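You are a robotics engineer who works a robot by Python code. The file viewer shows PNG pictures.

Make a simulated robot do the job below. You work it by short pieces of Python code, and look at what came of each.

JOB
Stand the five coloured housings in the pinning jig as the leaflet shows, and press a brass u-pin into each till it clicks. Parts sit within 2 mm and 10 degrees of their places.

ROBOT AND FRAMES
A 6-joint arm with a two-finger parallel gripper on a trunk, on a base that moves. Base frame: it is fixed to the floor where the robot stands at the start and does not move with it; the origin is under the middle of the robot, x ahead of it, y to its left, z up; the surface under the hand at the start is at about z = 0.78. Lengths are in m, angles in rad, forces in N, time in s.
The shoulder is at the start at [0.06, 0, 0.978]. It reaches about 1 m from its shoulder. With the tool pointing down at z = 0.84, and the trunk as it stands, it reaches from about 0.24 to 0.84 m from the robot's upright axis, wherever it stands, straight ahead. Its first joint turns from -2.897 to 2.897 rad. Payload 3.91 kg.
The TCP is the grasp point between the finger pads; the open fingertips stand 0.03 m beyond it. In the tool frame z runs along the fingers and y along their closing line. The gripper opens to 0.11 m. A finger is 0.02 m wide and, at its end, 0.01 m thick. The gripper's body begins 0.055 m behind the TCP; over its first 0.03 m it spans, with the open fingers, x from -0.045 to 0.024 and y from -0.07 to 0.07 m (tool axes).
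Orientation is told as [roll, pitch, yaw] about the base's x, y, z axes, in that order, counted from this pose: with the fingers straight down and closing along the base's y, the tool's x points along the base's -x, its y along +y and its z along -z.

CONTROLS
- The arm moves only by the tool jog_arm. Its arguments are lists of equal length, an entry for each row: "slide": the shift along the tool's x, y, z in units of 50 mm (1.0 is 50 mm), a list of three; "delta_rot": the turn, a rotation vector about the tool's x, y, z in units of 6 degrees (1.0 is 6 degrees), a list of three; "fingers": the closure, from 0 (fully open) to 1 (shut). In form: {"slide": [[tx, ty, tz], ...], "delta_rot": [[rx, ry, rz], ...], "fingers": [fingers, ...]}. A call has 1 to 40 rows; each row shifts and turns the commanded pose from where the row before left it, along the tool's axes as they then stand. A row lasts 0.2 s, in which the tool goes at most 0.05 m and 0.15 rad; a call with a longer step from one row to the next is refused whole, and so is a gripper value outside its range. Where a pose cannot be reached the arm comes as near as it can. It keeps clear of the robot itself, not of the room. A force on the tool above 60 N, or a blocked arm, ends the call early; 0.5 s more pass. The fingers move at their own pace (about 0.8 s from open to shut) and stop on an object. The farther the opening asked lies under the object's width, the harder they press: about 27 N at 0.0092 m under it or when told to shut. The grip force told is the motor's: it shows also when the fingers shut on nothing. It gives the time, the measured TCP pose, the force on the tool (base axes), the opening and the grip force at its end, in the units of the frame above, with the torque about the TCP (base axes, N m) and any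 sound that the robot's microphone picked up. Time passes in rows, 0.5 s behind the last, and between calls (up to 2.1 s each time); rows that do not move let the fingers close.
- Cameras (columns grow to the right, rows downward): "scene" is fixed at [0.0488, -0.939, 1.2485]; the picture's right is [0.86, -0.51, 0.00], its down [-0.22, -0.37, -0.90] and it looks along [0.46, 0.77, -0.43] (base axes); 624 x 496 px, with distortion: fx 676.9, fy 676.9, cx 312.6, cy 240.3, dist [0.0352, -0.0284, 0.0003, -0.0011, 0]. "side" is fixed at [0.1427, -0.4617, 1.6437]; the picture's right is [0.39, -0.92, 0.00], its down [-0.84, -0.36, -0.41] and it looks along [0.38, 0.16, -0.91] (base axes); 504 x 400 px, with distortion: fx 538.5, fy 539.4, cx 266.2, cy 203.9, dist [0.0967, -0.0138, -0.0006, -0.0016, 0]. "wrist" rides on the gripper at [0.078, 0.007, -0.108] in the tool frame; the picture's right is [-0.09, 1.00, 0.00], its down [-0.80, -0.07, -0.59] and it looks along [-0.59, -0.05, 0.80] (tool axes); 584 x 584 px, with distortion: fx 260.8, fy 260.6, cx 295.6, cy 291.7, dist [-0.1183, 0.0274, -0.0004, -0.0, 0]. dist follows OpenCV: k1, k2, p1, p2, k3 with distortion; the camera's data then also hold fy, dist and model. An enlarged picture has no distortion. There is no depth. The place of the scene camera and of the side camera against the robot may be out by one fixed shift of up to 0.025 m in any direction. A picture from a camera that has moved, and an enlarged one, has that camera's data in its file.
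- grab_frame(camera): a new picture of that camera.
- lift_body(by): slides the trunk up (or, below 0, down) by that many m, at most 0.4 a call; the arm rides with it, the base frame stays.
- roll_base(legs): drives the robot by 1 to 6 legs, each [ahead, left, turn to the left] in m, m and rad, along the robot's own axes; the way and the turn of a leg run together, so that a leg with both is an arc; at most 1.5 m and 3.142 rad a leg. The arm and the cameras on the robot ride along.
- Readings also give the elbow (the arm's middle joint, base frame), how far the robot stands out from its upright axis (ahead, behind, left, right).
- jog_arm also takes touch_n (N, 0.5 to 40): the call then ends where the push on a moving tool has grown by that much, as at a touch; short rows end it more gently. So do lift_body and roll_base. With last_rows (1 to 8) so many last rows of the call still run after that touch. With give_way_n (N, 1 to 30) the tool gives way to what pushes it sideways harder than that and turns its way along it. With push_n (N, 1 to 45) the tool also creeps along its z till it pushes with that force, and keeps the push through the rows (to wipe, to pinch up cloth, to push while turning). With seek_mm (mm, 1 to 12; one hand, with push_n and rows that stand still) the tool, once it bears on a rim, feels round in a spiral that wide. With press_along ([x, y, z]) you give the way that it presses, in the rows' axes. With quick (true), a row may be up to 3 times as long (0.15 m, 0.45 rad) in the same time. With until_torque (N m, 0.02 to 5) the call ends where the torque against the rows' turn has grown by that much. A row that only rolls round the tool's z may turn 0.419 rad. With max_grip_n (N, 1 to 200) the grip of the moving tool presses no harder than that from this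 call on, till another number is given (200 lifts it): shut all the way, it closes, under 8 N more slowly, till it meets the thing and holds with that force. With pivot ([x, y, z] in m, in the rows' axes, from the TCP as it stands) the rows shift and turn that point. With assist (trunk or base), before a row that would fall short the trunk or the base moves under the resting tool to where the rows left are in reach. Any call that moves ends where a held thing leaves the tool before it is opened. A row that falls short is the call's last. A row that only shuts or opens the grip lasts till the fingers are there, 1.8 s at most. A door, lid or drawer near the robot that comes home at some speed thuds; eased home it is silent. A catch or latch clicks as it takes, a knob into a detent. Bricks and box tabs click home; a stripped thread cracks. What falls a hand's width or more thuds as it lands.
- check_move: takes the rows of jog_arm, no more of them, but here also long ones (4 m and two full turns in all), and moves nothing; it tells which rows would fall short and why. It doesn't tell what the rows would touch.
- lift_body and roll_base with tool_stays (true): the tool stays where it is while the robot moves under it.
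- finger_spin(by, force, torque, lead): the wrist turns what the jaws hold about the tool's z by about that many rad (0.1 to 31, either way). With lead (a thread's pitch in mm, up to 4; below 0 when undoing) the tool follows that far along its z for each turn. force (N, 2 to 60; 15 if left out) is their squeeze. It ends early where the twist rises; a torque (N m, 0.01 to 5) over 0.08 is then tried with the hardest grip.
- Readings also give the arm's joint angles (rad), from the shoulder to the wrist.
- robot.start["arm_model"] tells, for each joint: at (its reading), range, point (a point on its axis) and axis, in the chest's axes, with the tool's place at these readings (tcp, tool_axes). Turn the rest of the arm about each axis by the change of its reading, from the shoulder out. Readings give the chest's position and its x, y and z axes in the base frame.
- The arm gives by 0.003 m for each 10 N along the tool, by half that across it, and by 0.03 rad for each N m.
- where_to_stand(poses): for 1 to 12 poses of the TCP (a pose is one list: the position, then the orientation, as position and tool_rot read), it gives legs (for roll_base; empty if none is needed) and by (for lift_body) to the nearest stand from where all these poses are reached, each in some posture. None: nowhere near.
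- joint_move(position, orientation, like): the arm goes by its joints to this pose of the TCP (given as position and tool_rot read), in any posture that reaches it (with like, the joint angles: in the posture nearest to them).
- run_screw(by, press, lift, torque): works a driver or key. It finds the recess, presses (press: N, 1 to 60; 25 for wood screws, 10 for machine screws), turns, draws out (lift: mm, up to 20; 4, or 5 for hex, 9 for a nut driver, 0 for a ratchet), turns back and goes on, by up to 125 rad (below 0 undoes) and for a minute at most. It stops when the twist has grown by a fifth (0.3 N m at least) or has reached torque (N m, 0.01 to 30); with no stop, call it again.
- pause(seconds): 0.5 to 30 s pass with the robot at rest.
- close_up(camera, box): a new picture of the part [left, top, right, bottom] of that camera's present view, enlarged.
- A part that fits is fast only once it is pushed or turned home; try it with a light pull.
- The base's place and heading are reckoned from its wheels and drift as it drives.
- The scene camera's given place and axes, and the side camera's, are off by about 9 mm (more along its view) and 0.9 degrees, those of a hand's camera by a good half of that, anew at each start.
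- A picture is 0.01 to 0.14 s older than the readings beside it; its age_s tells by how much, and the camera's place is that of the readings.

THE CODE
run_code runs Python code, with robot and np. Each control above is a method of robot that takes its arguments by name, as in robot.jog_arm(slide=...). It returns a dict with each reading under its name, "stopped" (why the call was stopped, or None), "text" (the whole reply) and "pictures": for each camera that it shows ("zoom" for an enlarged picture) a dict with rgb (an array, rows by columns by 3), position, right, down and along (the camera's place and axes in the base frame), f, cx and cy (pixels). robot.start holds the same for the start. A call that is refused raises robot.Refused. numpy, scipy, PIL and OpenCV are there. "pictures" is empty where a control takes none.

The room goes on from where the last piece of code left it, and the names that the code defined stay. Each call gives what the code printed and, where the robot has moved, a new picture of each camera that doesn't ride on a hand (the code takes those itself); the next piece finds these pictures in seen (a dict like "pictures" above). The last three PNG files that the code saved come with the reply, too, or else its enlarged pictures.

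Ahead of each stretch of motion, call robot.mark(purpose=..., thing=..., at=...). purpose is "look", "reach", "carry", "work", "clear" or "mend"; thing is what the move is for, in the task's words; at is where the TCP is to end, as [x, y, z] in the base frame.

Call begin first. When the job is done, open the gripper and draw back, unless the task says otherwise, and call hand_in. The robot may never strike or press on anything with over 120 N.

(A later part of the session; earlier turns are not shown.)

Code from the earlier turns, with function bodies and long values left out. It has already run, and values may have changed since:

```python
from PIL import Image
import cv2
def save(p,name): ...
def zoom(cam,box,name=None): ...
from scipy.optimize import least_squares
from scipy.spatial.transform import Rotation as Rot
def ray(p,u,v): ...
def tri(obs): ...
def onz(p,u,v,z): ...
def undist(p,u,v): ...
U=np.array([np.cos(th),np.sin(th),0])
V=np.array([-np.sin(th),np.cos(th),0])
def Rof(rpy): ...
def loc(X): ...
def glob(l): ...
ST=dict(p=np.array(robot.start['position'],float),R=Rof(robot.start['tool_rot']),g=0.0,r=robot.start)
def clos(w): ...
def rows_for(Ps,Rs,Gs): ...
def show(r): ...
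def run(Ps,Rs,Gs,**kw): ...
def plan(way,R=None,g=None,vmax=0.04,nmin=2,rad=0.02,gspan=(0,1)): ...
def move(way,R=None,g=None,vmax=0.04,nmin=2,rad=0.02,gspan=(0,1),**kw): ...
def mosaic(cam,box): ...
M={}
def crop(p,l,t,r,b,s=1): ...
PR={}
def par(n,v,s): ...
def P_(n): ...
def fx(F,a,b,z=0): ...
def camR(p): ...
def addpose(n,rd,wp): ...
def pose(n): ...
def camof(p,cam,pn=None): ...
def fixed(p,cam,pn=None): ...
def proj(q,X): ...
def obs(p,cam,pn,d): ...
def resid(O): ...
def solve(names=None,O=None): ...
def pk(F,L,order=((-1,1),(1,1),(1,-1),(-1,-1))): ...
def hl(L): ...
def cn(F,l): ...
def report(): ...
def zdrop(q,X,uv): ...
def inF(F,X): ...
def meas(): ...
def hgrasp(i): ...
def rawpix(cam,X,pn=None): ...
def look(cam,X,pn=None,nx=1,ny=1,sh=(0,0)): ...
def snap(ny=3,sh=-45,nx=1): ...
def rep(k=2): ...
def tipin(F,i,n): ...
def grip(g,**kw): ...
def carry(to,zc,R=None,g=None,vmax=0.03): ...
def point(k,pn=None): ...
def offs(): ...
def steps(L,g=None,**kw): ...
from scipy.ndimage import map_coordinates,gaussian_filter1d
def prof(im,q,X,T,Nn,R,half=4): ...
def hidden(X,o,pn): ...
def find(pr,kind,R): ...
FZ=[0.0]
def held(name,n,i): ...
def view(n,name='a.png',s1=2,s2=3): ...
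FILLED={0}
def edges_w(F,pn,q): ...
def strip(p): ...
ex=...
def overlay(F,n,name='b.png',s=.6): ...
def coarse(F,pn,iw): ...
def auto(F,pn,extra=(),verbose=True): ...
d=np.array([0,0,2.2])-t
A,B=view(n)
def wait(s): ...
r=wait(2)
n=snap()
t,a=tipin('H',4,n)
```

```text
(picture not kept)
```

```python
r=grip(1.0,max_grip_n=15)
assert 0.004<r['width']<0.007
OFFJ=glob([.0002,-.0002,-.0004])
tg=fx('J',0,.036+.0005,.0054+.03+.002)
robot.mark(purpose='carry',thing='white housing',at=fx('J',0,.036,.032).tolist())
r=carry(tg+OFFJ,0.858,vmax=0.022)
n=snap();auto('J',n);t,a=tipin('J',1,n)
r=wait(1)
n=snap();auto('J',n);t,a=tipin('J',1,n)
r=wait(1)
n=snap();auto('J',n);t,a=tipin('J',1,n);A,B=view(n)
```

```text
t 21.3 loc [ 0.5757 -0.2111  0.825 ] cmd [ 0.5764 -0.211   0.8242] rot [   0.11    0.23 -101.36] F(uvz) [ 1.8  1.  -0.2] T [-0.02, -0.03, 0.01] w 0.0053 gf 16.0 stop None {'mean force': [1.16, -0.36, 0.07]}
t 24.0 loc [ 0.4723 -0.2423  0.8387] cmd [ 0.4726 -0.243   0.8389] rot [   0.     -0.17 -101.3 ] F(uvz) [-0.7 -0.2 -0.1] T [-0.01, 0.0, 0.0] w 0.0053 gf 16.7 stop None {}
auto 12 long 20 0.23 rim 8 0.51 scene 6 0.5 true-read [0.1 0.  1. ]
tip J 1 [0.02 0.88 7.75] tilt about u,v,z [-0.24 -0.03 -0.06]
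t 25.0 loc [ 0.4724 -0.2425  0.8388] cmd [ 0.4726 -0.243   0.8389] rot [   0.     -0.17 -101.3 ] F(uvz) [ 1.  -1.   0.3] T [0.0, -0.03, 0.01] w 0.0053 gf 16.8 stop None {'mean force': [0.13, -0.22, -0.16]}
auto 13 long 19 0.27 rim 8 0.75 scene 6 0.5 true-read [ 0.1 -0.1  0.4]
tip J 1 [0.14 0.56 7.29] tilt about u,v,z [-0.24 -0.03 -0.05]
t 26.0 loc [ 0.4724 -0.2425  0.8388] cmd [ 0.4726 -0.243   0.8389] rot [   0.     -0.17 -101.3 ] F(uvz) [ 0.5 -0.5  0.9] T [0.01, 0.01, 0.01] w 0.0053 gf 16.0 stop None {'mean force': [0.14, -0.06, -0.07]}
auto 14 long 19 0.29 rim 8 0.78 scene 6 0.4 true-read [ 0.1 -0.1  0.4]
tip J 1 [0.15 0.56 7.29] tilt about u,v,z [-0.24 -0.04 -0.04]
at 26 s; pictures: scene, side, a.png
```

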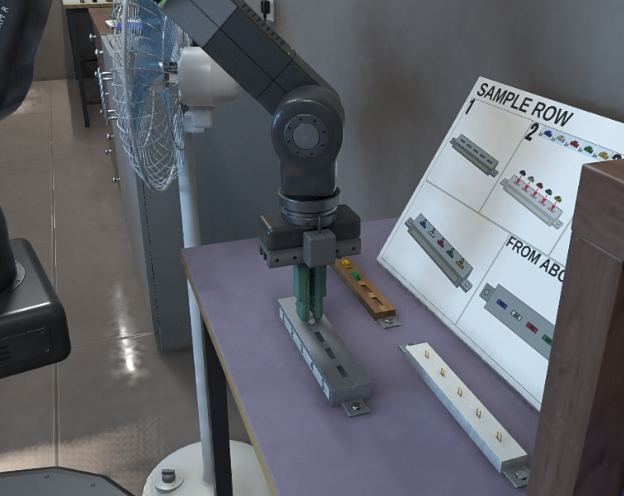

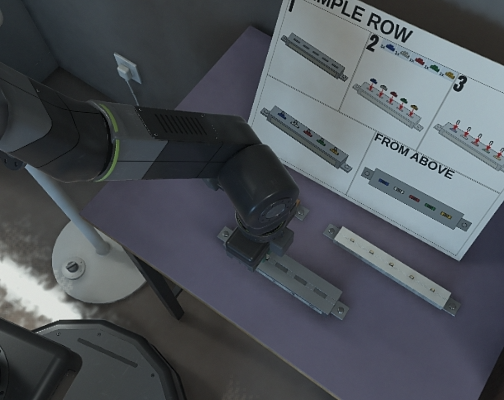

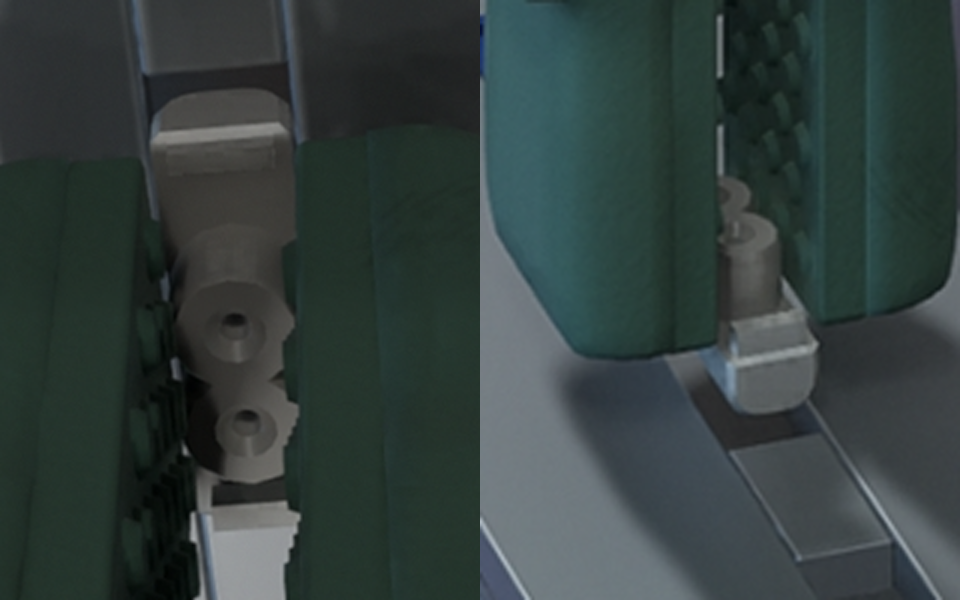

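```python
from scipy.optimize import minimize
def grads(p,sg=1.0):
    if 'G' not in p:
        im=np.sqrt(p['rgb'].astype(np.float32)+4)*12;im=cv2.GaussianBlur(im,(0,0),sg);p['G']=(cv2.Sobel(im,cv2.CV_32F,1,0)/8,cv2.Sobel(im,cv2.CV_32F,0,1)/8)
    return p['G']
def samp(I,uv): return cv2.remap(I,uv[None,:,0].astype(np.float32),uv[None,:,1].astype(np.float32),cv2.INTER_LINEAR)[0]
def escore(p,q,X,T):
    a=proj(q,X);t=proj(q,X+T*1e-4)-a;t/=np.linalg.norm(t,axis=1)[:,None];gx,gy=grads(p);g=np.linalg.norm(samp(gx,a)*-t[:,1:]+samp(gy,a)*t[:,:1],axis=1);return np.sqrt(g+1).sum()
_a=np.linspace(0,2*np.pi,40,endpoint=False);HX=[];HT=[]
for s in(1,-1):
    for rr_ in(.00145,.0029):
        for a_ in _a:
            if s*(s*.00265+rr_*np.sin(a_))>0.0002: HX.append([rr_*np.cos(a_),s*.00265+rr_*np.sin(a_),0]);HT.append([-np.sin(a_),np.cos(a_),0])
HX=np.array(HX);HT=np.array(HT);BAS=np.array([U,V,[0,0,1.]]).T
def top_score(C,views,yaw=0.002):
    Rz=BAS@Rot.from_rotvec([0,0,yaw]).as_matrix();return sum(escore(p,q,(C+HX@Rz.T)[m],(HT@Rz.T)[m]) for p,q,m in views)
def find_held(n,z0):
    p,R,w=pose(n);qs=[(M['w'+n],fixed(M['w'+n],'wrist',n)),(M['sc'+n],fixed(M['sc'+n],'scene'))];C0=p+R@[0,0.0001,z0]
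    views=[(qs[0][0],qs[0][1],abs(HX[:,0])<.0021),(qs[1][0],qs[1][1],(HX[:,1]<0)&(HX[:,0]>-.0008))]
    best=max(((top_score(C0+R@np.array([x,0,z])/1000,views),x,z) for x in np.arange(-1.5,1.51,.1) for z in np.arange(-.8,.81,.1)))
    s=minimize(lambda d:-top_score(C0+R@d/1000,views),[best[1],0,best[2]],method='Nelder-Mead',options=dict(initial_simplex=np.array([best[1],0,best[2]])+np.r_[np.zeros((1,3)),np.eye(3)*.1],xatol=.01,fatol=.01))
    return np.array([0,.0001,z0])+s.x/1000
print(find_held('5',.0254)*1000,find_held('14',.026)*1000)
p,R,_=pose(n);X,e=tri([(fixed(A,'wrist',n),(246,431)),(fixed(B,'scene'),(746,234))]);print(R.T@(X-p)*1000+[2.65,0,0],e)
def heldin(d,n,i):
    p,R,_=pose(n);X=inF('J',p+R@d)-[0,(2-i)*36,0];print('held',np.round(X,2));return X
dW=find_held('14',.026);heldin(dW,'14',1)
def find_top(F,i,pics,z0):
    views=[(p,q,np.ones(len(HX),bool)) for p,q in pics];C0=fx(F,0,(2-i)*.036,z0)
    best=max(((top_score(C0+BAS@np.array([x,y,z])/1000,views),x,y,z) for x in np.arange(-.9,.91,.15) for y in np.arange(-.9,.91,.15) for z in (-.3,0,.3)))
    x0=np.r_[best[1:],0];s=minimize(lambda d:-top_score(C0+BAS@d[:3]/1000,views,d[3]/10),x0,method='Nelder-Mead',options=dict(initial_simplex=x0+np.r_[np.zeros((1,4)),np.eye(4)*.1],xatol=.01,fatol=.01))
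    return s.x+[0,0,z0*1000,0]
print(find_top('H',4,[(M['w11'],fixed(M['w11'],'wrist','11')),(M['sc11'],fixed(M['sc11'],'scene'))],.0068))
for i in range(5): print(i,find_top('H',i,[(M['w1'],fixed(M['w1'],'wrist','1')),(M['sc'],fixed(M['sc'],'scene')),(M['w0'],fixed(M['w0'],'wrist','0'))],.0068))
print(find_top('J',0,[(M['w14'],fixed(M['w14'],'wrist','14'))],.006))
```

```text
[ 0.2356 -0.0458 25.5236] [-0.352  -0.0807 25.8351]
[-0.4815  0.2683 25.9443] [np.float64(0.4), np.float64(0.4)]
held [ 0.07  0.22 11.46]
[-0.0514 -0.001   6.8982 -0.0226]
0 [-0.1199  0.0355  6.7887  0.0182]
1 [-0.1192  0.0929  6.8321  0.1059]
2 [-0.0995  0.0759  6.861  -0.1514]
3 [-0.0685  0.0727  6.864  -0.0282]
4 [-0.0853  0.0943  6.8879  0.0034]
[-0.3065  0.3044  6.0761 -0.139 ]
at 26 s; pictures: none, as the robot has not moved
```

```python
du,dv=-0.05,-0.15
r=steps([(du,dv,z) for z in(-.5,-1.3,-2.0,-2.7,-3.7,-4.7,-5.2,-5.2,-5.2)],touch_n=4)
n=snap();auto('J',n);t,a=tipin('J',1,n);heldin(dW,n,1);A,B=view(n)
```

```text
t 27.9 loc [ 0.4724 -0.2431  0.833 ] cmd [ 0.4726 -0.2431  0.8337] rot [   0.     -0.06 -101.3 ] F(uvz) [0.5 0.6 0.4] T [0.01, 0.02, -0.02] w 0.0053 gf 16.6 stop None {'mean force': [0.21, 0.52, 0.19]}
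auto 15 long 17 0.48 rim 8 1.49 scene 6 0.8 true-read [-0.  -0.2  1.4]
tip J 1 [ 0.   -0.05  2.52] tilt about u,v,z [-0.07 -0.02 -0.04]
held [-0.08 -0.4   6.68]
at 28 s; pictures: scene, side, a.png
```

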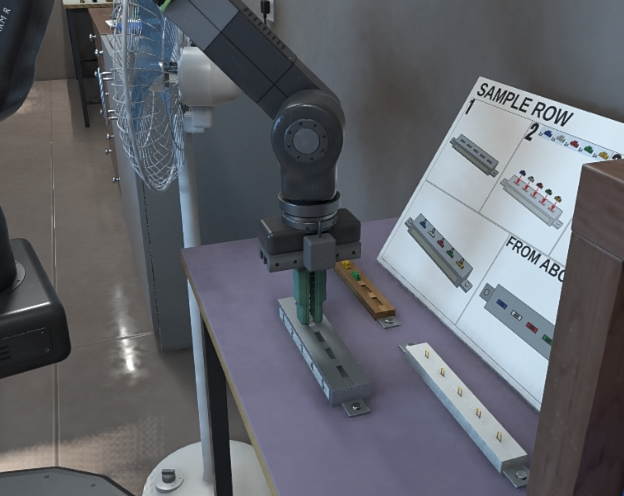

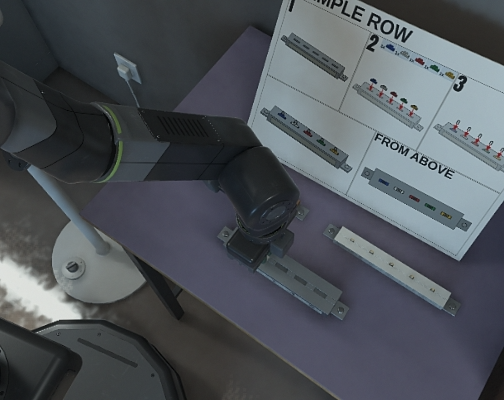

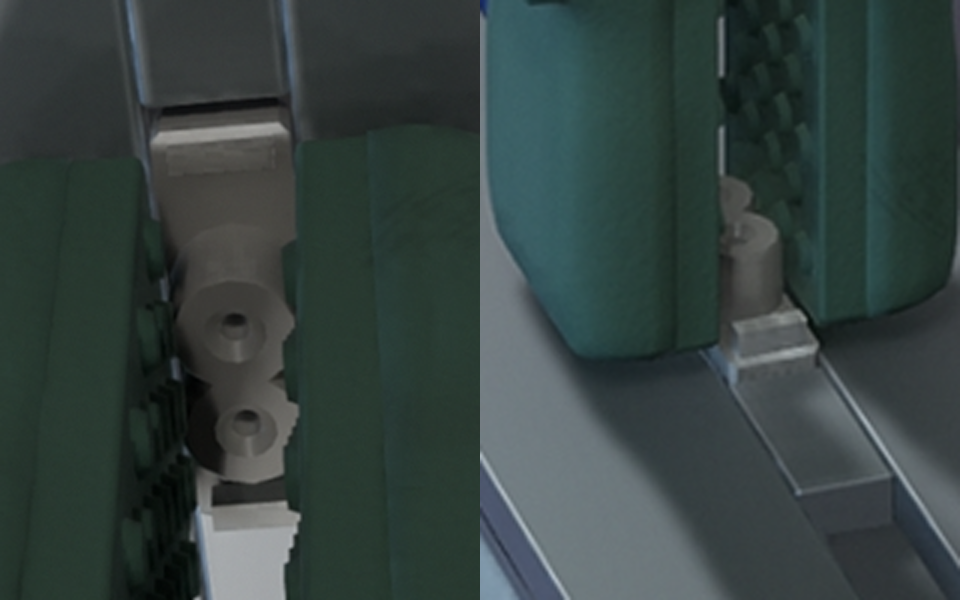

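```python
def release(dz,w=0.016):
    p=ST['p']+[0,0,dz/1000];return run([p,p,p],[ST['R']]*3,[ST['g'],ST['g'],clos(w)])
robot.mark(purpose='clear',thing='white housing',at=fx('J',0,.036,.032).tolist())
r=release(-.5);FILLED.add(1)
g=hgrasp(0);OFFH=glob([-.0002,-.0002,-.0003])
robot.mark(purpose='reach',thing='red housing',at=g.tolist())
r=carry(g+OFFH,0.858,vmax=0.028);r=wait(.8)
n=snap();auto('H',n);t,a=tipin('H',0,n);A,B=view(n)
```

```text
t 29.1 loc [ 0.4728 -0.2429  0.8335] cmd [ 0.4726 -0.2431  0.8332] rot [  -0.11   -0.06 -101.3 ] F(uvz) [-0.3  0.4  0.2] T [-0.03, 0.01, 0.0] w 0.0157 gf 0.1 stop None {'mean force': [-0.19, 0.07, 0.15]}
t 32.2 loc [ 0.5745 -0.066   0.8243] cmd [ 0.5769 -0.0674  0.8239] rot [  -0.11   -0.06 -101.3 ] F(uvz) [-0.5  0.5 -0.5] T [-0.04, -0.01, 0.01] w 0.0157 gf 0.1 stop None {}
t 33.0 loc [ 0.5743 -0.066   0.8246] cmd [ 0.5769 -0.0674  0.8239] rot [   0.     -0.06 -101.3 ] F(uvz) [ 0.3  1.3 -0.4] T [0.04, -0.03, -0.02] w 0.0157 gf 0.0 stop None {'mean force': [-0.14, -0.01, 0.49]}
auto 16 long 6 0.17 rim 8 0.13 scene 6 0.4 true-read [1.3 0.3 0.6]
tip H 0 [-1.55  1.47  3.22] tilt about u,v,z [-0.15  0.07  0.02]
at 33 s; pictures: scene, side, a.png
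```

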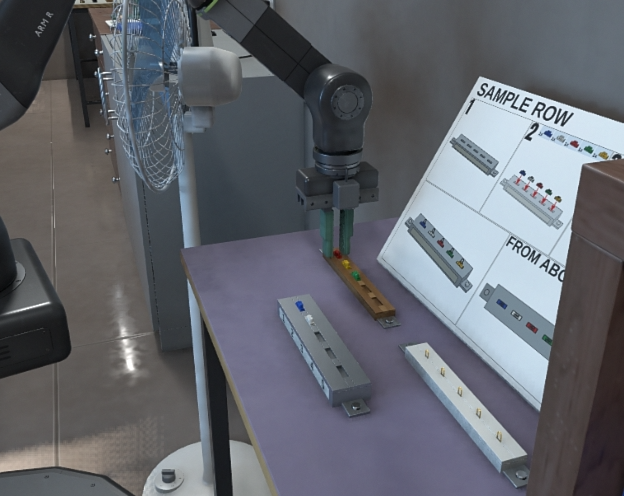

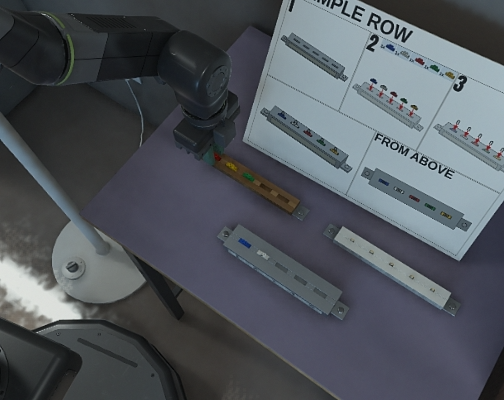

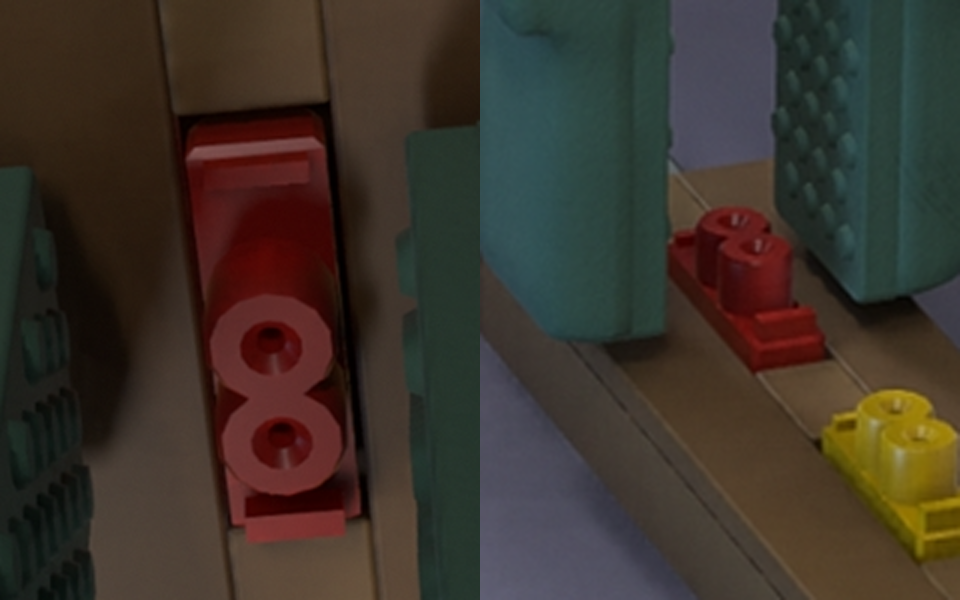

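```python
def center_grip(d,wmid,force):
    p0=ST['p'].copy();D=glob(np.array(d)/1000);Ps=[p0+D*.55,p0+D,p0+D,p0+D]
    return run(Ps,[ST['R']]*4,[clos(wmid)]*3+[1.0],max_grip_n=force)
d=(np.array([-.1,0,2.3])-t)*.9
r=center_grip(d,0.012,15)
assert 0.004<r['width']<0.007
OFFJ=glob([-.0001,-.0003,-.0003])
tg=fx('J',0,0,.0049+.03+.002)
robot.mark(purpose='carry',thing='red housing',at=fx('J',0,0,.032).tolist())
r=carry(tg+OFFJ,0.860,vmax=0.028);r=wait(.8)
n=snap();auto('J',n);t,a=tipin('J',2,n);dH=find_held(n,.0255);print(dH*1000);X=heldin(dH,n,2);A,B=view(n)
```

```text
t 34.9 loc [ 0.5779 -0.0677  0.8245] cmd [ 0.5782 -0.0687  0.823 ] rot [   0.     -0.17 -101.3 ] F(uvz) [ 0.4 -0.5  1.7] T [-0.04, -0.04, 0.0] w 0.0058 gf 16.6 stop None {'mean force': [-0.14, 0.16, 0.39]}
t 38.6 loc [ 0.4735 -0.2801  0.8387] cmd [ 0.4724 -0.2796  0.8385] rot [   0.     -0.06 -101.3 ] F(uvz) [-0.9  0.7 -0.5] T [0.02, -0.04, 0.01] w 0.0058 gf 16.5 stop None {}
t 39.4 loc [ 0.4735 -0.2804  0.8387] cmd [ 0.4724 -0.2796  0.8385] rot [   0.     -0.06 -101.3 ] F(uvz) [-0.2 -0.5  0.3] T [0.01, -0.03, -0.01] w 0.0058 gf 16.0 stop None {'mean force': [0.15, 0.13, 0.06]}
auto 17 long 23 0.48 rim 9 0.17 scene 6 0.6 true-read [-0.6  0.8  0.6]
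tip J 2 [ 0.4  -0.42  7.34] tilt about u,v,z [-0.21  0.06 -0.07]
[ 0.2408  0.069  24.9299]
held [ 0.48 -0.16 12.41]
at 39 s; pictures: scene, side, a.png
```

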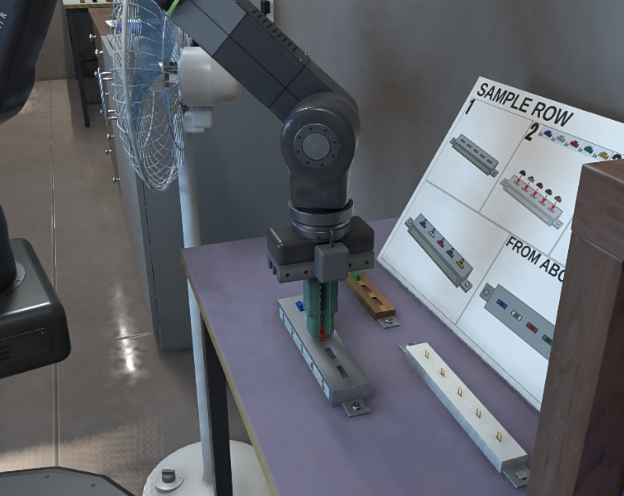

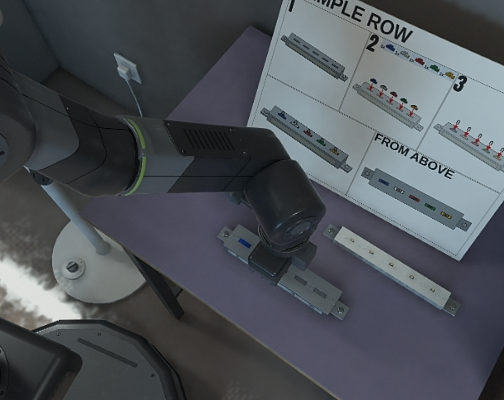

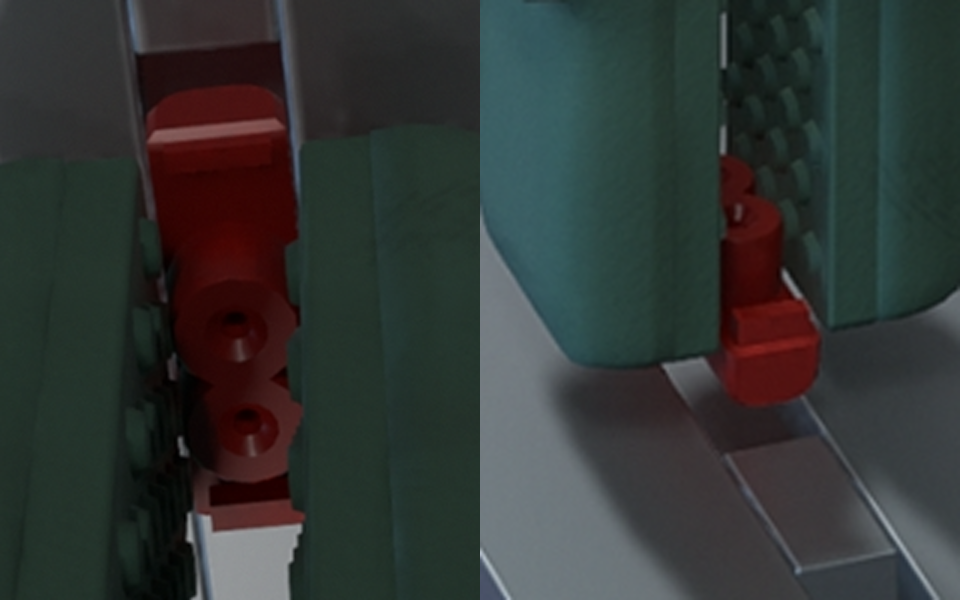

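```python
def lower(X,bias=(0,0.05)):
    du,dv=-X[0]-.03+bias[0],-X[1]+bias[1];D=X[2]-6.1;rim=X[2]-9.4
    L=[(du*.7,dv*.7,-.15*rim),(du,dv,-.45*rim),(du,dv,-.75*rim),(du,dv,-rim),(du,dv,-rim-.7),(du,dv,-rim-1.7),(du,dv,-rim-2.7),(du,dv,-D),(du,dv,-D),(du,dv,-D)]
    return steps(L,touch_n=4)
r=lower(X)
n=snap();auto('J',n);t,a=tipin('J',2,n);X=heldin(dH,n,2);A,B=view(n)
```

```text
t 41.8 loc [ 0.4723 -0.2791  0.8339] cmd [ 0.4719 -0.2794  0.8322] rot [   0.     -0.06 -101.3 ] F(uvz) [ 1.4  0.3 -0.1] T [0.02, 0.01, -0.02] w 0.0058 gf 16.5 stop stopped in row 10: the force on the tool changed by as much as was asked; the commanded pose now lies on the row's line, as far along as the tool got {'mean force': [0.46, -1.72, 1.71]}
auto 18 long 21 0.27 rim 8 0.5 scene 6 0.8 true-read [-0.1  0.   0.2]
tip J 2 [-0.22  0.07  2.22] tilt about u,v,z [-0.18 -0.02 -0.06]
held [-0.15  0.33  7.29]
at 42 s; pictures: scene, side, a.png
```

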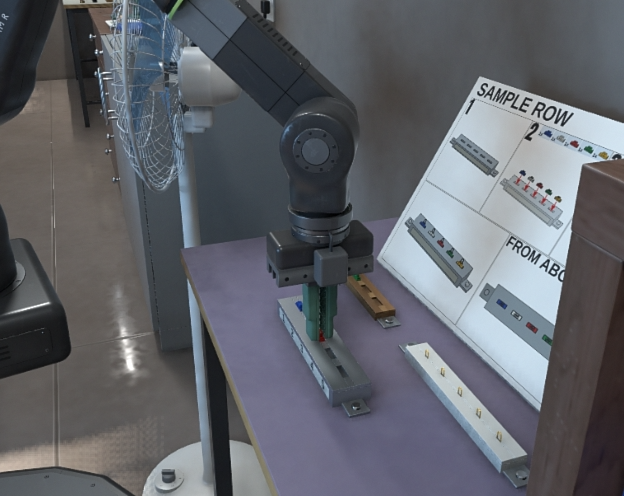

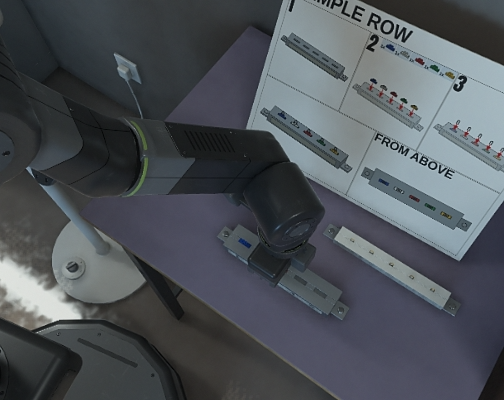

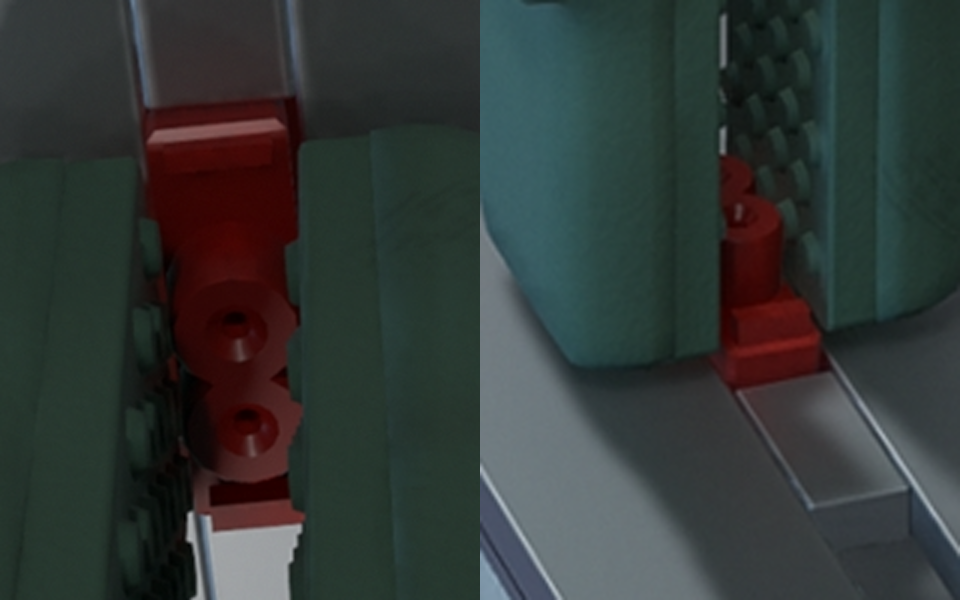

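```python
ST['p'][2]=0.8338
r=steps([(0.05,-.2,-.6),(0.1,-.25,-1.1)])
robot.mark(purpose='clear',thing='red housing',at=fx('J',0,0,.031).tolist())
r=release(0);FILLED.add(2)
g=hgrasp(2);OFFH=glob([.0005,-.0007,-.0003])
robot.mark(purpose='reach',thing='green housing',at=g.tolist())
r=carry(g+OFFH,0.858,vmax=0.028);r=wait(.8)
n=snap();auto('H',n);t,a=tipin('H',2,n);A,B=view(n)
```

```text
t 42.3 loc [ 0.4726 -0.2808  0.8329] cmd [ 0.472  -0.2796  0.8327] rot [   0.     -0.06 -101.3 ] F(uvz) [0.7 0.  0.3] T [0.0, -0.05, 0.01] w 0.0058 gf 16.3 stop None {}
t 43.5 loc [ 0.4727 -0.2807  0.8326] cmd [ 0.472  -0.2796  0.8327] rot [  -0.11   -0.06 -101.3 ] F(uvz) [ 0.4 -0.2  0.8] T [0.03, 0.0, -0.02] w 0.016 gf 0.1 stop None {'mean force': [0.14, 0.16, 0.22]}
t 46.3 loc [ 0.5776 -0.1403  0.8242] cmd [ 0.5777 -0.1399  0.8239] rot [  -0.11   -0.06 -101.3 ] F(uvz) [ 0.9 -0.6  0. ] T [0.01, 0.03, 0.0] w 0.016 gf 0.0 stop None {}
t 47.1 loc [ 0.5777 -0.1401  0.8241] cmd [ 0.5777 -0.1399  0.8239] rot [  -0.11   -0.06 -101.3 ] F(uvz) [-0.   0.2 -0.6] T [0.01, 0.0, -0.01] w 0.016 gf 0.2 stop None {'mean force': [0.01, 0.08, 0.11]}
auto 19 long 26 0.21 rim 12 0.24 scene 6 0.3 true-read [0.6 1.  0.3]
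tip H 2 [1.07 0.08 2.41] tilt about u,v,z [-0.11  0.08 -0.09]
at 47 s; pictures: scene, side, a.png
```

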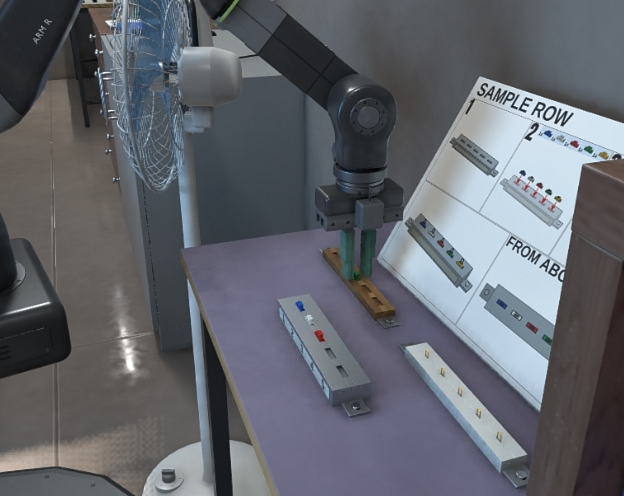

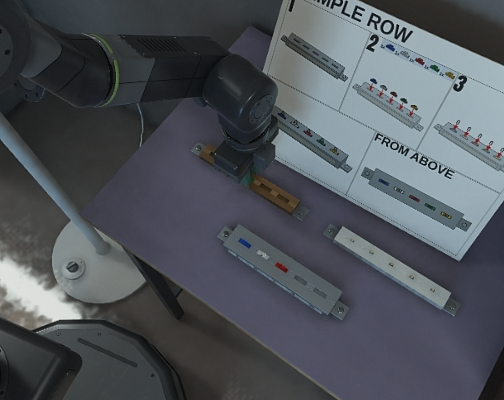

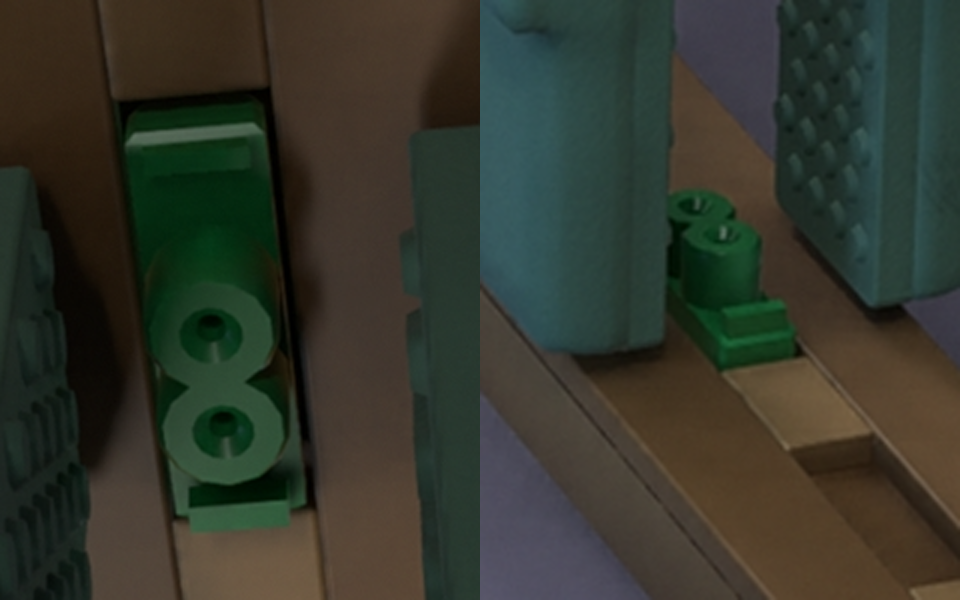

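```python
d=(np.array([-.1,0.08,2.4])-t)*.8
r=center_grip(d,0.012,15)
assert 0.004<r['width']<0.007
OFFJ=glob([-.0004,0,-.0004])
tg=fx('J',0,-.036,.0049+.03+.002)
robot.mark(purpose='carry',thing='green housing',at=fx('J',0,-.036,.0316).tolist())
r=carry(tg+OFFJ,0.860,vmax=0.028);r=wait(.8)
n=snap();auto('J',n);t,a=tipin('J',3,n);dH=find_held(n,.0255);print(dH*1000);X=heldin(dH,n,3);A,B=view(n)
```

```text
t 48.4 loc [ 0.577  -0.1391  0.8233] cmd [ 0.5768 -0.1399  0.8238] rot [   0.11   -0.06 -101.3 ] F(uvz) [0.  0.  0.5] T [0.0, -0.01, -0.03] w 0.0056 gf 17.6 stop None {'mean force': [0.04, -0.19, -0.08]}
t 51.6 loc [ 0.4723 -0.3161  0.8396] cmd [ 0.4722 -0.3153  0.8384] rot [  -0.11   -0.4  -101.36] F(uvz) [-0.7 -0.7 -1.1] T [0.01, 0.02, 0.0] w 0.0058 gf 16.4 stop None {}
t 52.4 loc [ 0.4722 -0.3162  0.8398] cmd [ 0.4722 -0.3153  0.8384] rot [  -0.11   -0.4  -101.36] F(uvz) [ 0.  -0.2  0.3] T [-0.02, -0.01, 0.02] w 0.0058 gf 16.3 stop None {'mean force': [-0.11, 0.04, 0.16]}
auto 20 long 23 0.26 rim 8 0.84 scene 5 0.7 true-read [ 0.2  0.7 -0.5]
tip J 3 [-0.14 -0.41  7.34] tilt about u,v,z [-0.45  0.02 -0.11]
[ 0.0895 -0.0326 24.7624]
held [-0.17 -0.28 12.58]
at 52 s; pictures: scene, side, a.png
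```

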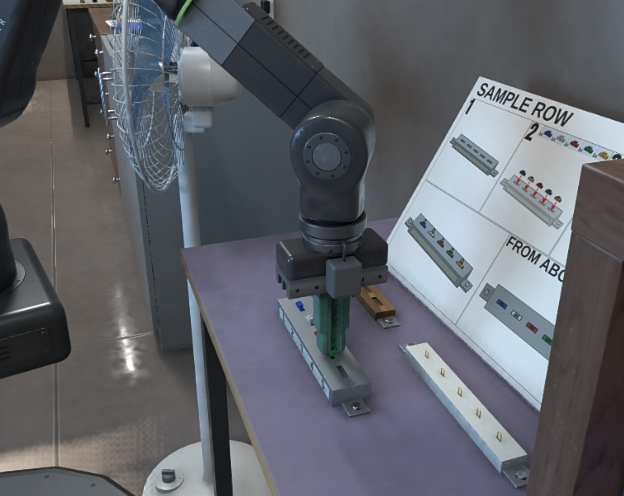

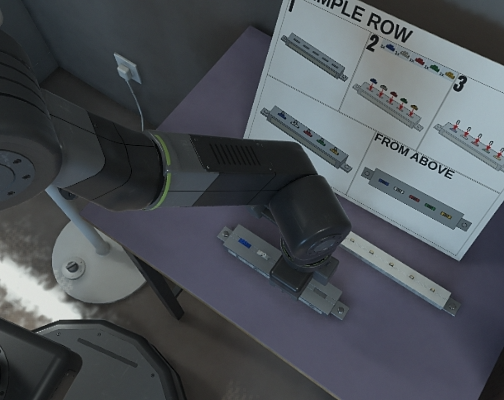

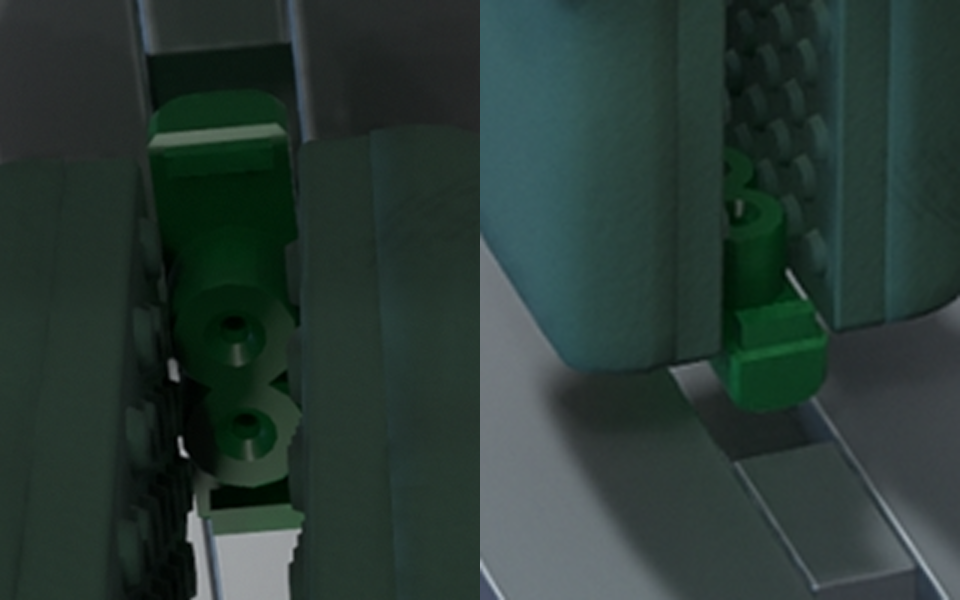

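```python
r=lower(X,(0,0))
n=snap();auto('J',n);t,a=tipin('J',3,n);X=heldin(dH,n,3);A,B=view(n)
```

```text
t 54.4 loc [ 0.4715 -0.3146  0.8352] cmd [ 0.4723 -0.315   0.8319] rot [  -0.11   -0.4  -101.36] F(uvz) [-1.   0.7 -0.2] T [0.0, 0.02, 0.0] w 0.0058 gf 16.1 stop stopped in row 7: the force on the tool changed by as much as was asked; the commanded pose now lies on the row's line, as far along as the tool got {}
auto 21 long 24 0.3 rim 8 0.64 scene 3 0.7 true-read [ 0.1 -0.2  1. ]
tip J 3 [-1.01  0.22  4.33] tilt about u,v,z [-0.5   0.09 -0.1 ]
held [-1.04  0.36  9.57]
at 54 s; pictures: scene, side, a.png
```

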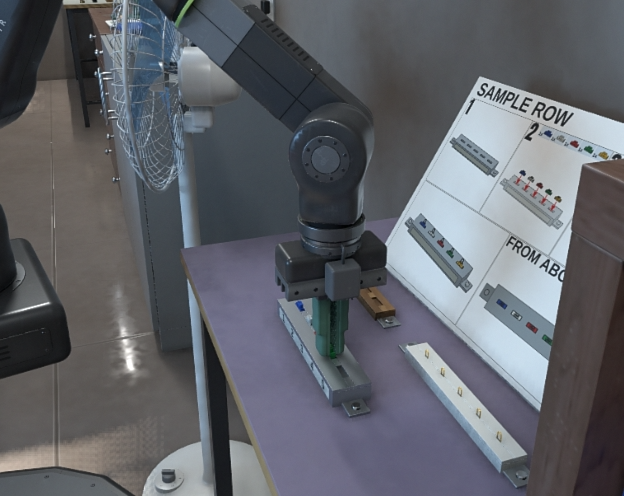

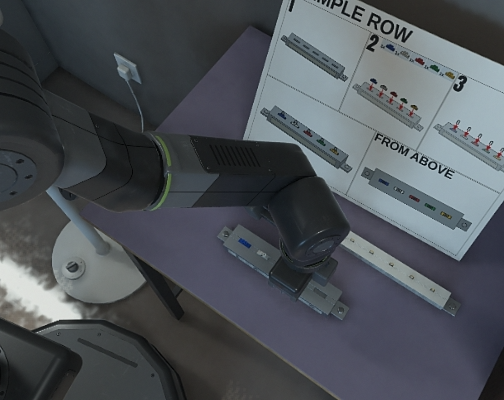

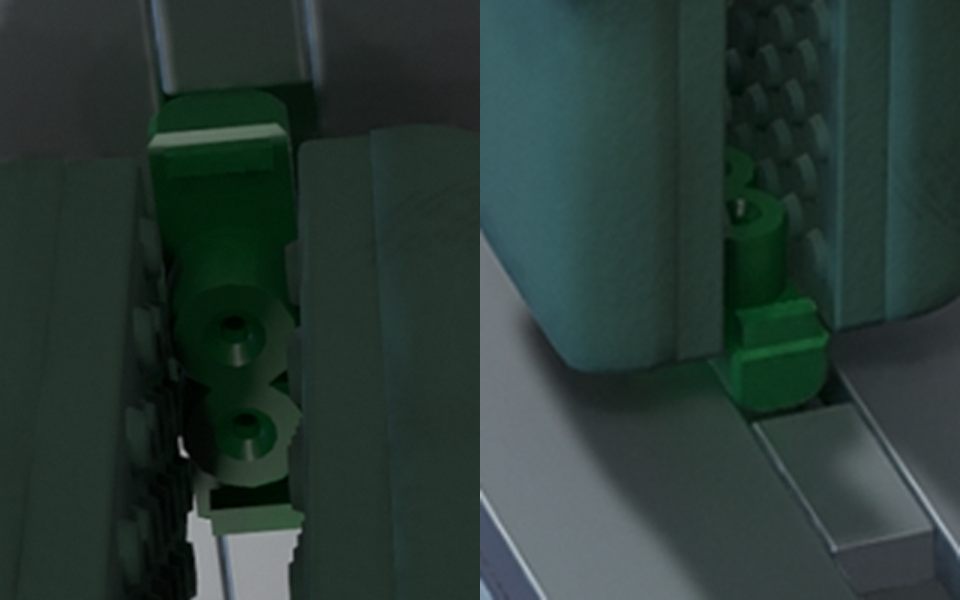

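```python
ST['p'][2]=0.8358
r=steps([(.2,-.08,-.4),(.45,-.16,-.7),(.65,-.24,-.9),(.8,-.28,-1.1),(.8,-.28,-1.3),(.8,-.28,-1.3),(.8,-.28,-1.3)])
n=snap();auto('J',n);t,a=tipin('J',3,n);X=heldin(dH,n,3);A,B=view(n)
```

```text
t 55.8 loc [ 0.4731 -0.3157  0.8345] cmd [ 0.4731 -0.3153  0.8345] rot [  -0.06   -0.29 -101.3 ] F(uvz) [-0.8  1.2  2.1] T [0.04, 0.01, 0.03] w 0.0058 gf 16.2 stop None {'mean force': [0.17, 1.23, 1.63]}
auto 22 long 22 0.32 rim 9 1.24 scene 3 0.4 true-read [-0.   0.   0.1]
tip J 3 [ 0.51 -0.56  2.7 ] tilt about u,v,z [-0.29  0.09 -0.07]
held [ 0.48 -0.44  7.94]
at 56 s; pictures: scene, side, a.png
```

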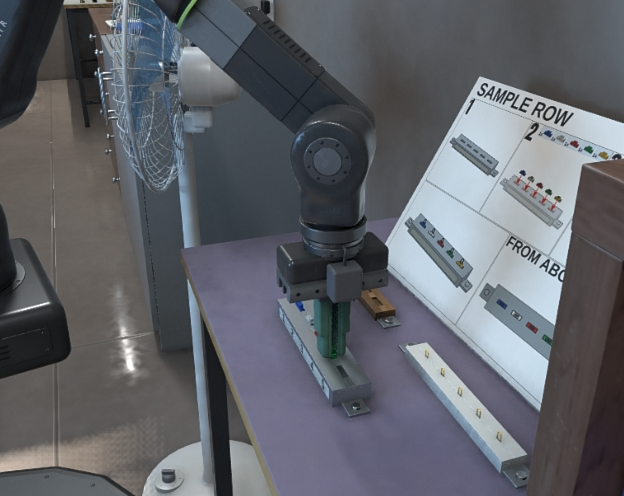

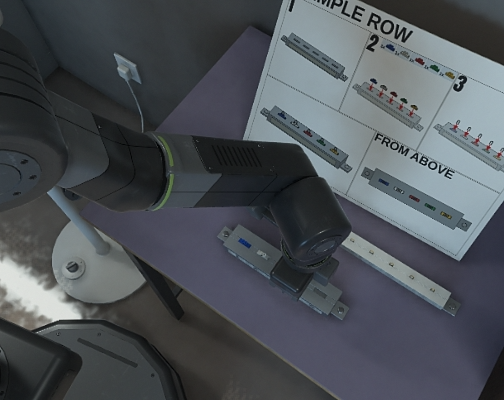

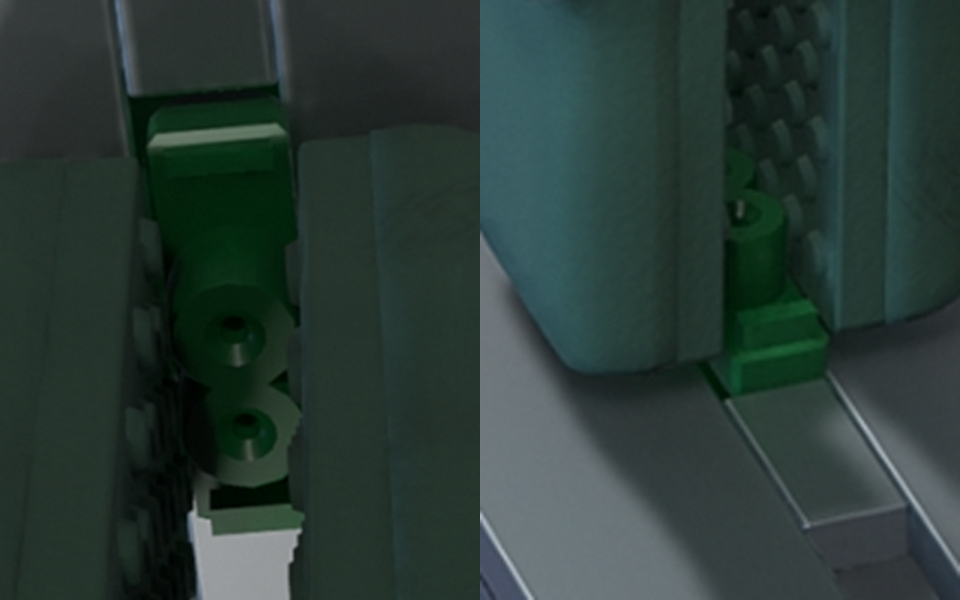

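```python
r=steps([(-.05,.1,-.7),(-.05,.1,-1.3),(-.05,.1,-1.6)])
assert abs(r['ft_force'][2])<4
robot.mark(purpose='clear',thing='green housing',at=fx('J',0,-.036,.031).tolist())
r=release(0);FILLED.add(3)
g=hgrasp(1);OFFH=glob([.0003,-.0009,0.0])
robot.mark(purpose='reach',thing='yellow housing',at=g.tolist())
r=carry(g+OFFH,0.860,vmax=0.028);r=wait(.8)
n=snap();auto('H',n);t,a=tipin('H',1,n);A,B=view(n)
```

```text
t 56.7 loc [ 0.472  -0.3158  0.831 ] cmd [ 0.4731 -0.3152  0.8329] rot [   0.06   -0.4  -101.36] F(uvz) [2.4 0.3 0.5] T [-0.01, -0.03, -0.04] w 0.0058 gf 16.9 stop None {}
t 57.7 loc [ 0.4718 -0.3162  0.8311] cmd [ 0.4731 -0.3152  0.8329] rot [   0.     -0.23 -101.3 ] F(uvz) [ 0.1 -0.4  0. ] T [-0.02, 0.03, 0.0] w 0.0157 gf 0.1 stop None {'mean force': [1.06, 0.09, 0.01]}
t 61.2 loc [ 0.579  -0.1045  0.8232] cmd [ 0.5775 -0.1041  0.8242] rot [   0.     -0.23 -101.3 ] F(uvz) [0.5 0.2 0.9] T [-0.03, -0.02, -0.01] w 0.0157 gf 0.0 stop None {}
t 62.0 loc [ 0.579  -0.1048  0.8233] cmd [ 0.5775 -0.1041  0.8242] rot [   0.     -0.23 -101.3 ] F(uvz) [-0.3  0.5 -0.4] T [0.0, 0.0, 0.03] w 0.0157 gf 0.1 stop None {'mean force': [-0.12, -0.28, -0.06]}
auto 23 long 20 0.11 rim 12 0.36 scene 6 0.4 true-read [-0.4  0.2  0.7]
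tip H 1 [ 1.36 -1.47  1.99] tilt about u,v,z [-0.4   0.07 -0.05]
at 62 s; pictures: scene, side, a.png
```

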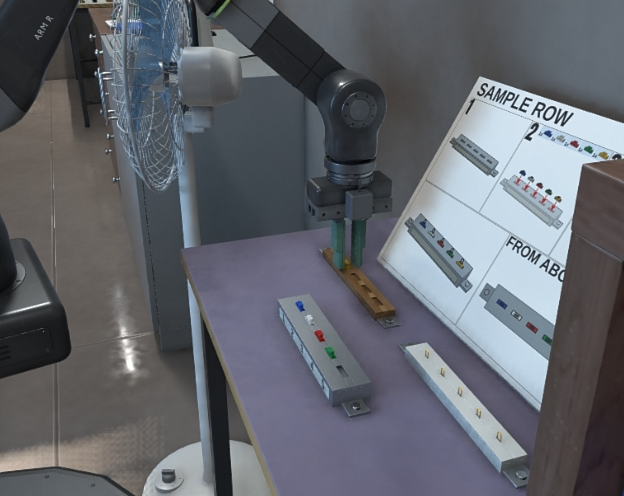

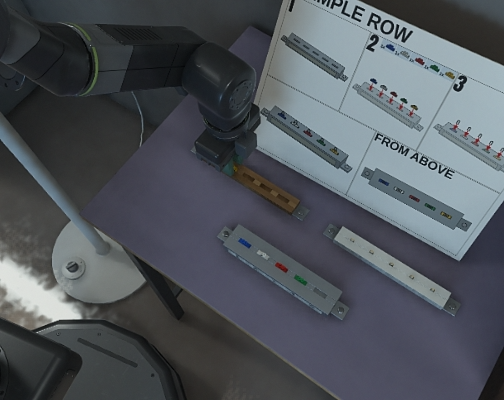

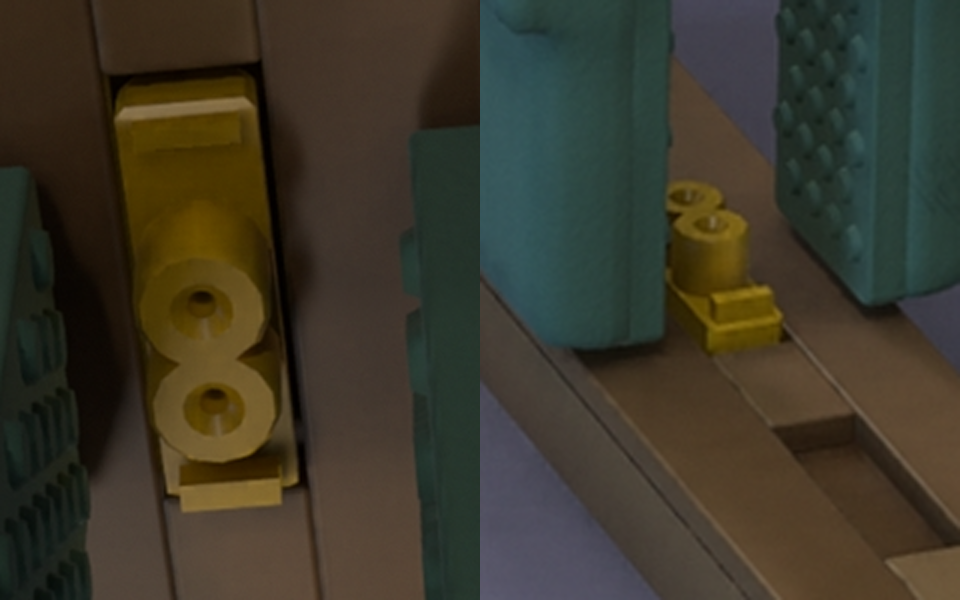

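```python
r=center_grip([-.95,1.2,.7],0.012,15)
assert 0.004<r['width']<0.007
def radtan(X):
    d=np.array([X[0]-.06,X[1],0]);d/=np.linalg.norm(d);return d,np.array([-d[1],d[0],0])
def carry2(to,zc,out=.005,side=.002,R=None,g=None,vmax=0.028,rad=0.02):
    a=ST['p'].copy();a[2]=zc;rd,tn=radtan(to);b=to+rd*out+tn*side;b[2]=zc
    return move([a,b,to],R,g,vmax=vmax,rad=rad)
OFFJ=glob([.0003,-.0003,-.0003])
tg=fx('J',0,-.072,.0049+.03+.002);rd,tn=radtan(tg)
robot.mark(purpose='carry',thing='yellow housing',at=fx('J',0,-.072,.0316).tolist())
r=carry2(tg+OFFJ+rd*.0004+tn*.0004,0.862);r=wait(.8)
n=snap();auto('J',n);t,a=tipin('J',4,n);dH=find_held(n,.0255);print(dH*1000);X=heldin(dH,n,4);A,B=view(n)
print('rad,tan',glob(X)@rd,glob(X)@tn)
```

```text
t 63.9 loc [ 0.5778 -0.104   0.8227] cmd [ 0.5765 -0.1029  0.8249] rot [   0.06   -0.23 -101.3 ] F(uvz) [-0.3  1.   1.2] T [0.0, -0.02, 0.03] w 0.0056 gf 16.2 stop None {'mean force': [0.12, -0.04, 0.18]}
t 67.8 loc [ 0.4741 -0.3515  0.8368] cmd [ 0.4735 -0.3516  0.8385] rot [   0.06   -0.23 -101.3 ] F(uvz) [ 0.  -1.   0.3] T [0.03, 0.0, -0.03] w 0.0058 gf 16.8 stop None {}
t 68.6 loc [ 0.4733 -0.3516  0.8368] cmd [ 0.4735 -0.3516  0.8385] rot [   0.06   -0.23 -101.3 ] F(uvz) [0.4 0.2 0.3] T [0.01, 0.0, 0.0] w 0.0058 gf 15.9 stop None {'mean force': [-0.03, -0.25, -0.02]}
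auto 24 long 22 0.27 rim 8 0.71 scene 6 0.5 true-read [0.3 0.8 1.2]
tip J 4 [0.94 0.23 6.09] tilt about u,v,z [-0.42 -0.04 -0.11]
[ 0.0124 -0.0349 24.5902]
held [ 0.91  0.28 11.5 ]
rad,tan 0.4939629836535246 0.8097811292973702
at 69 s; pictures: scene, side, a.png
```

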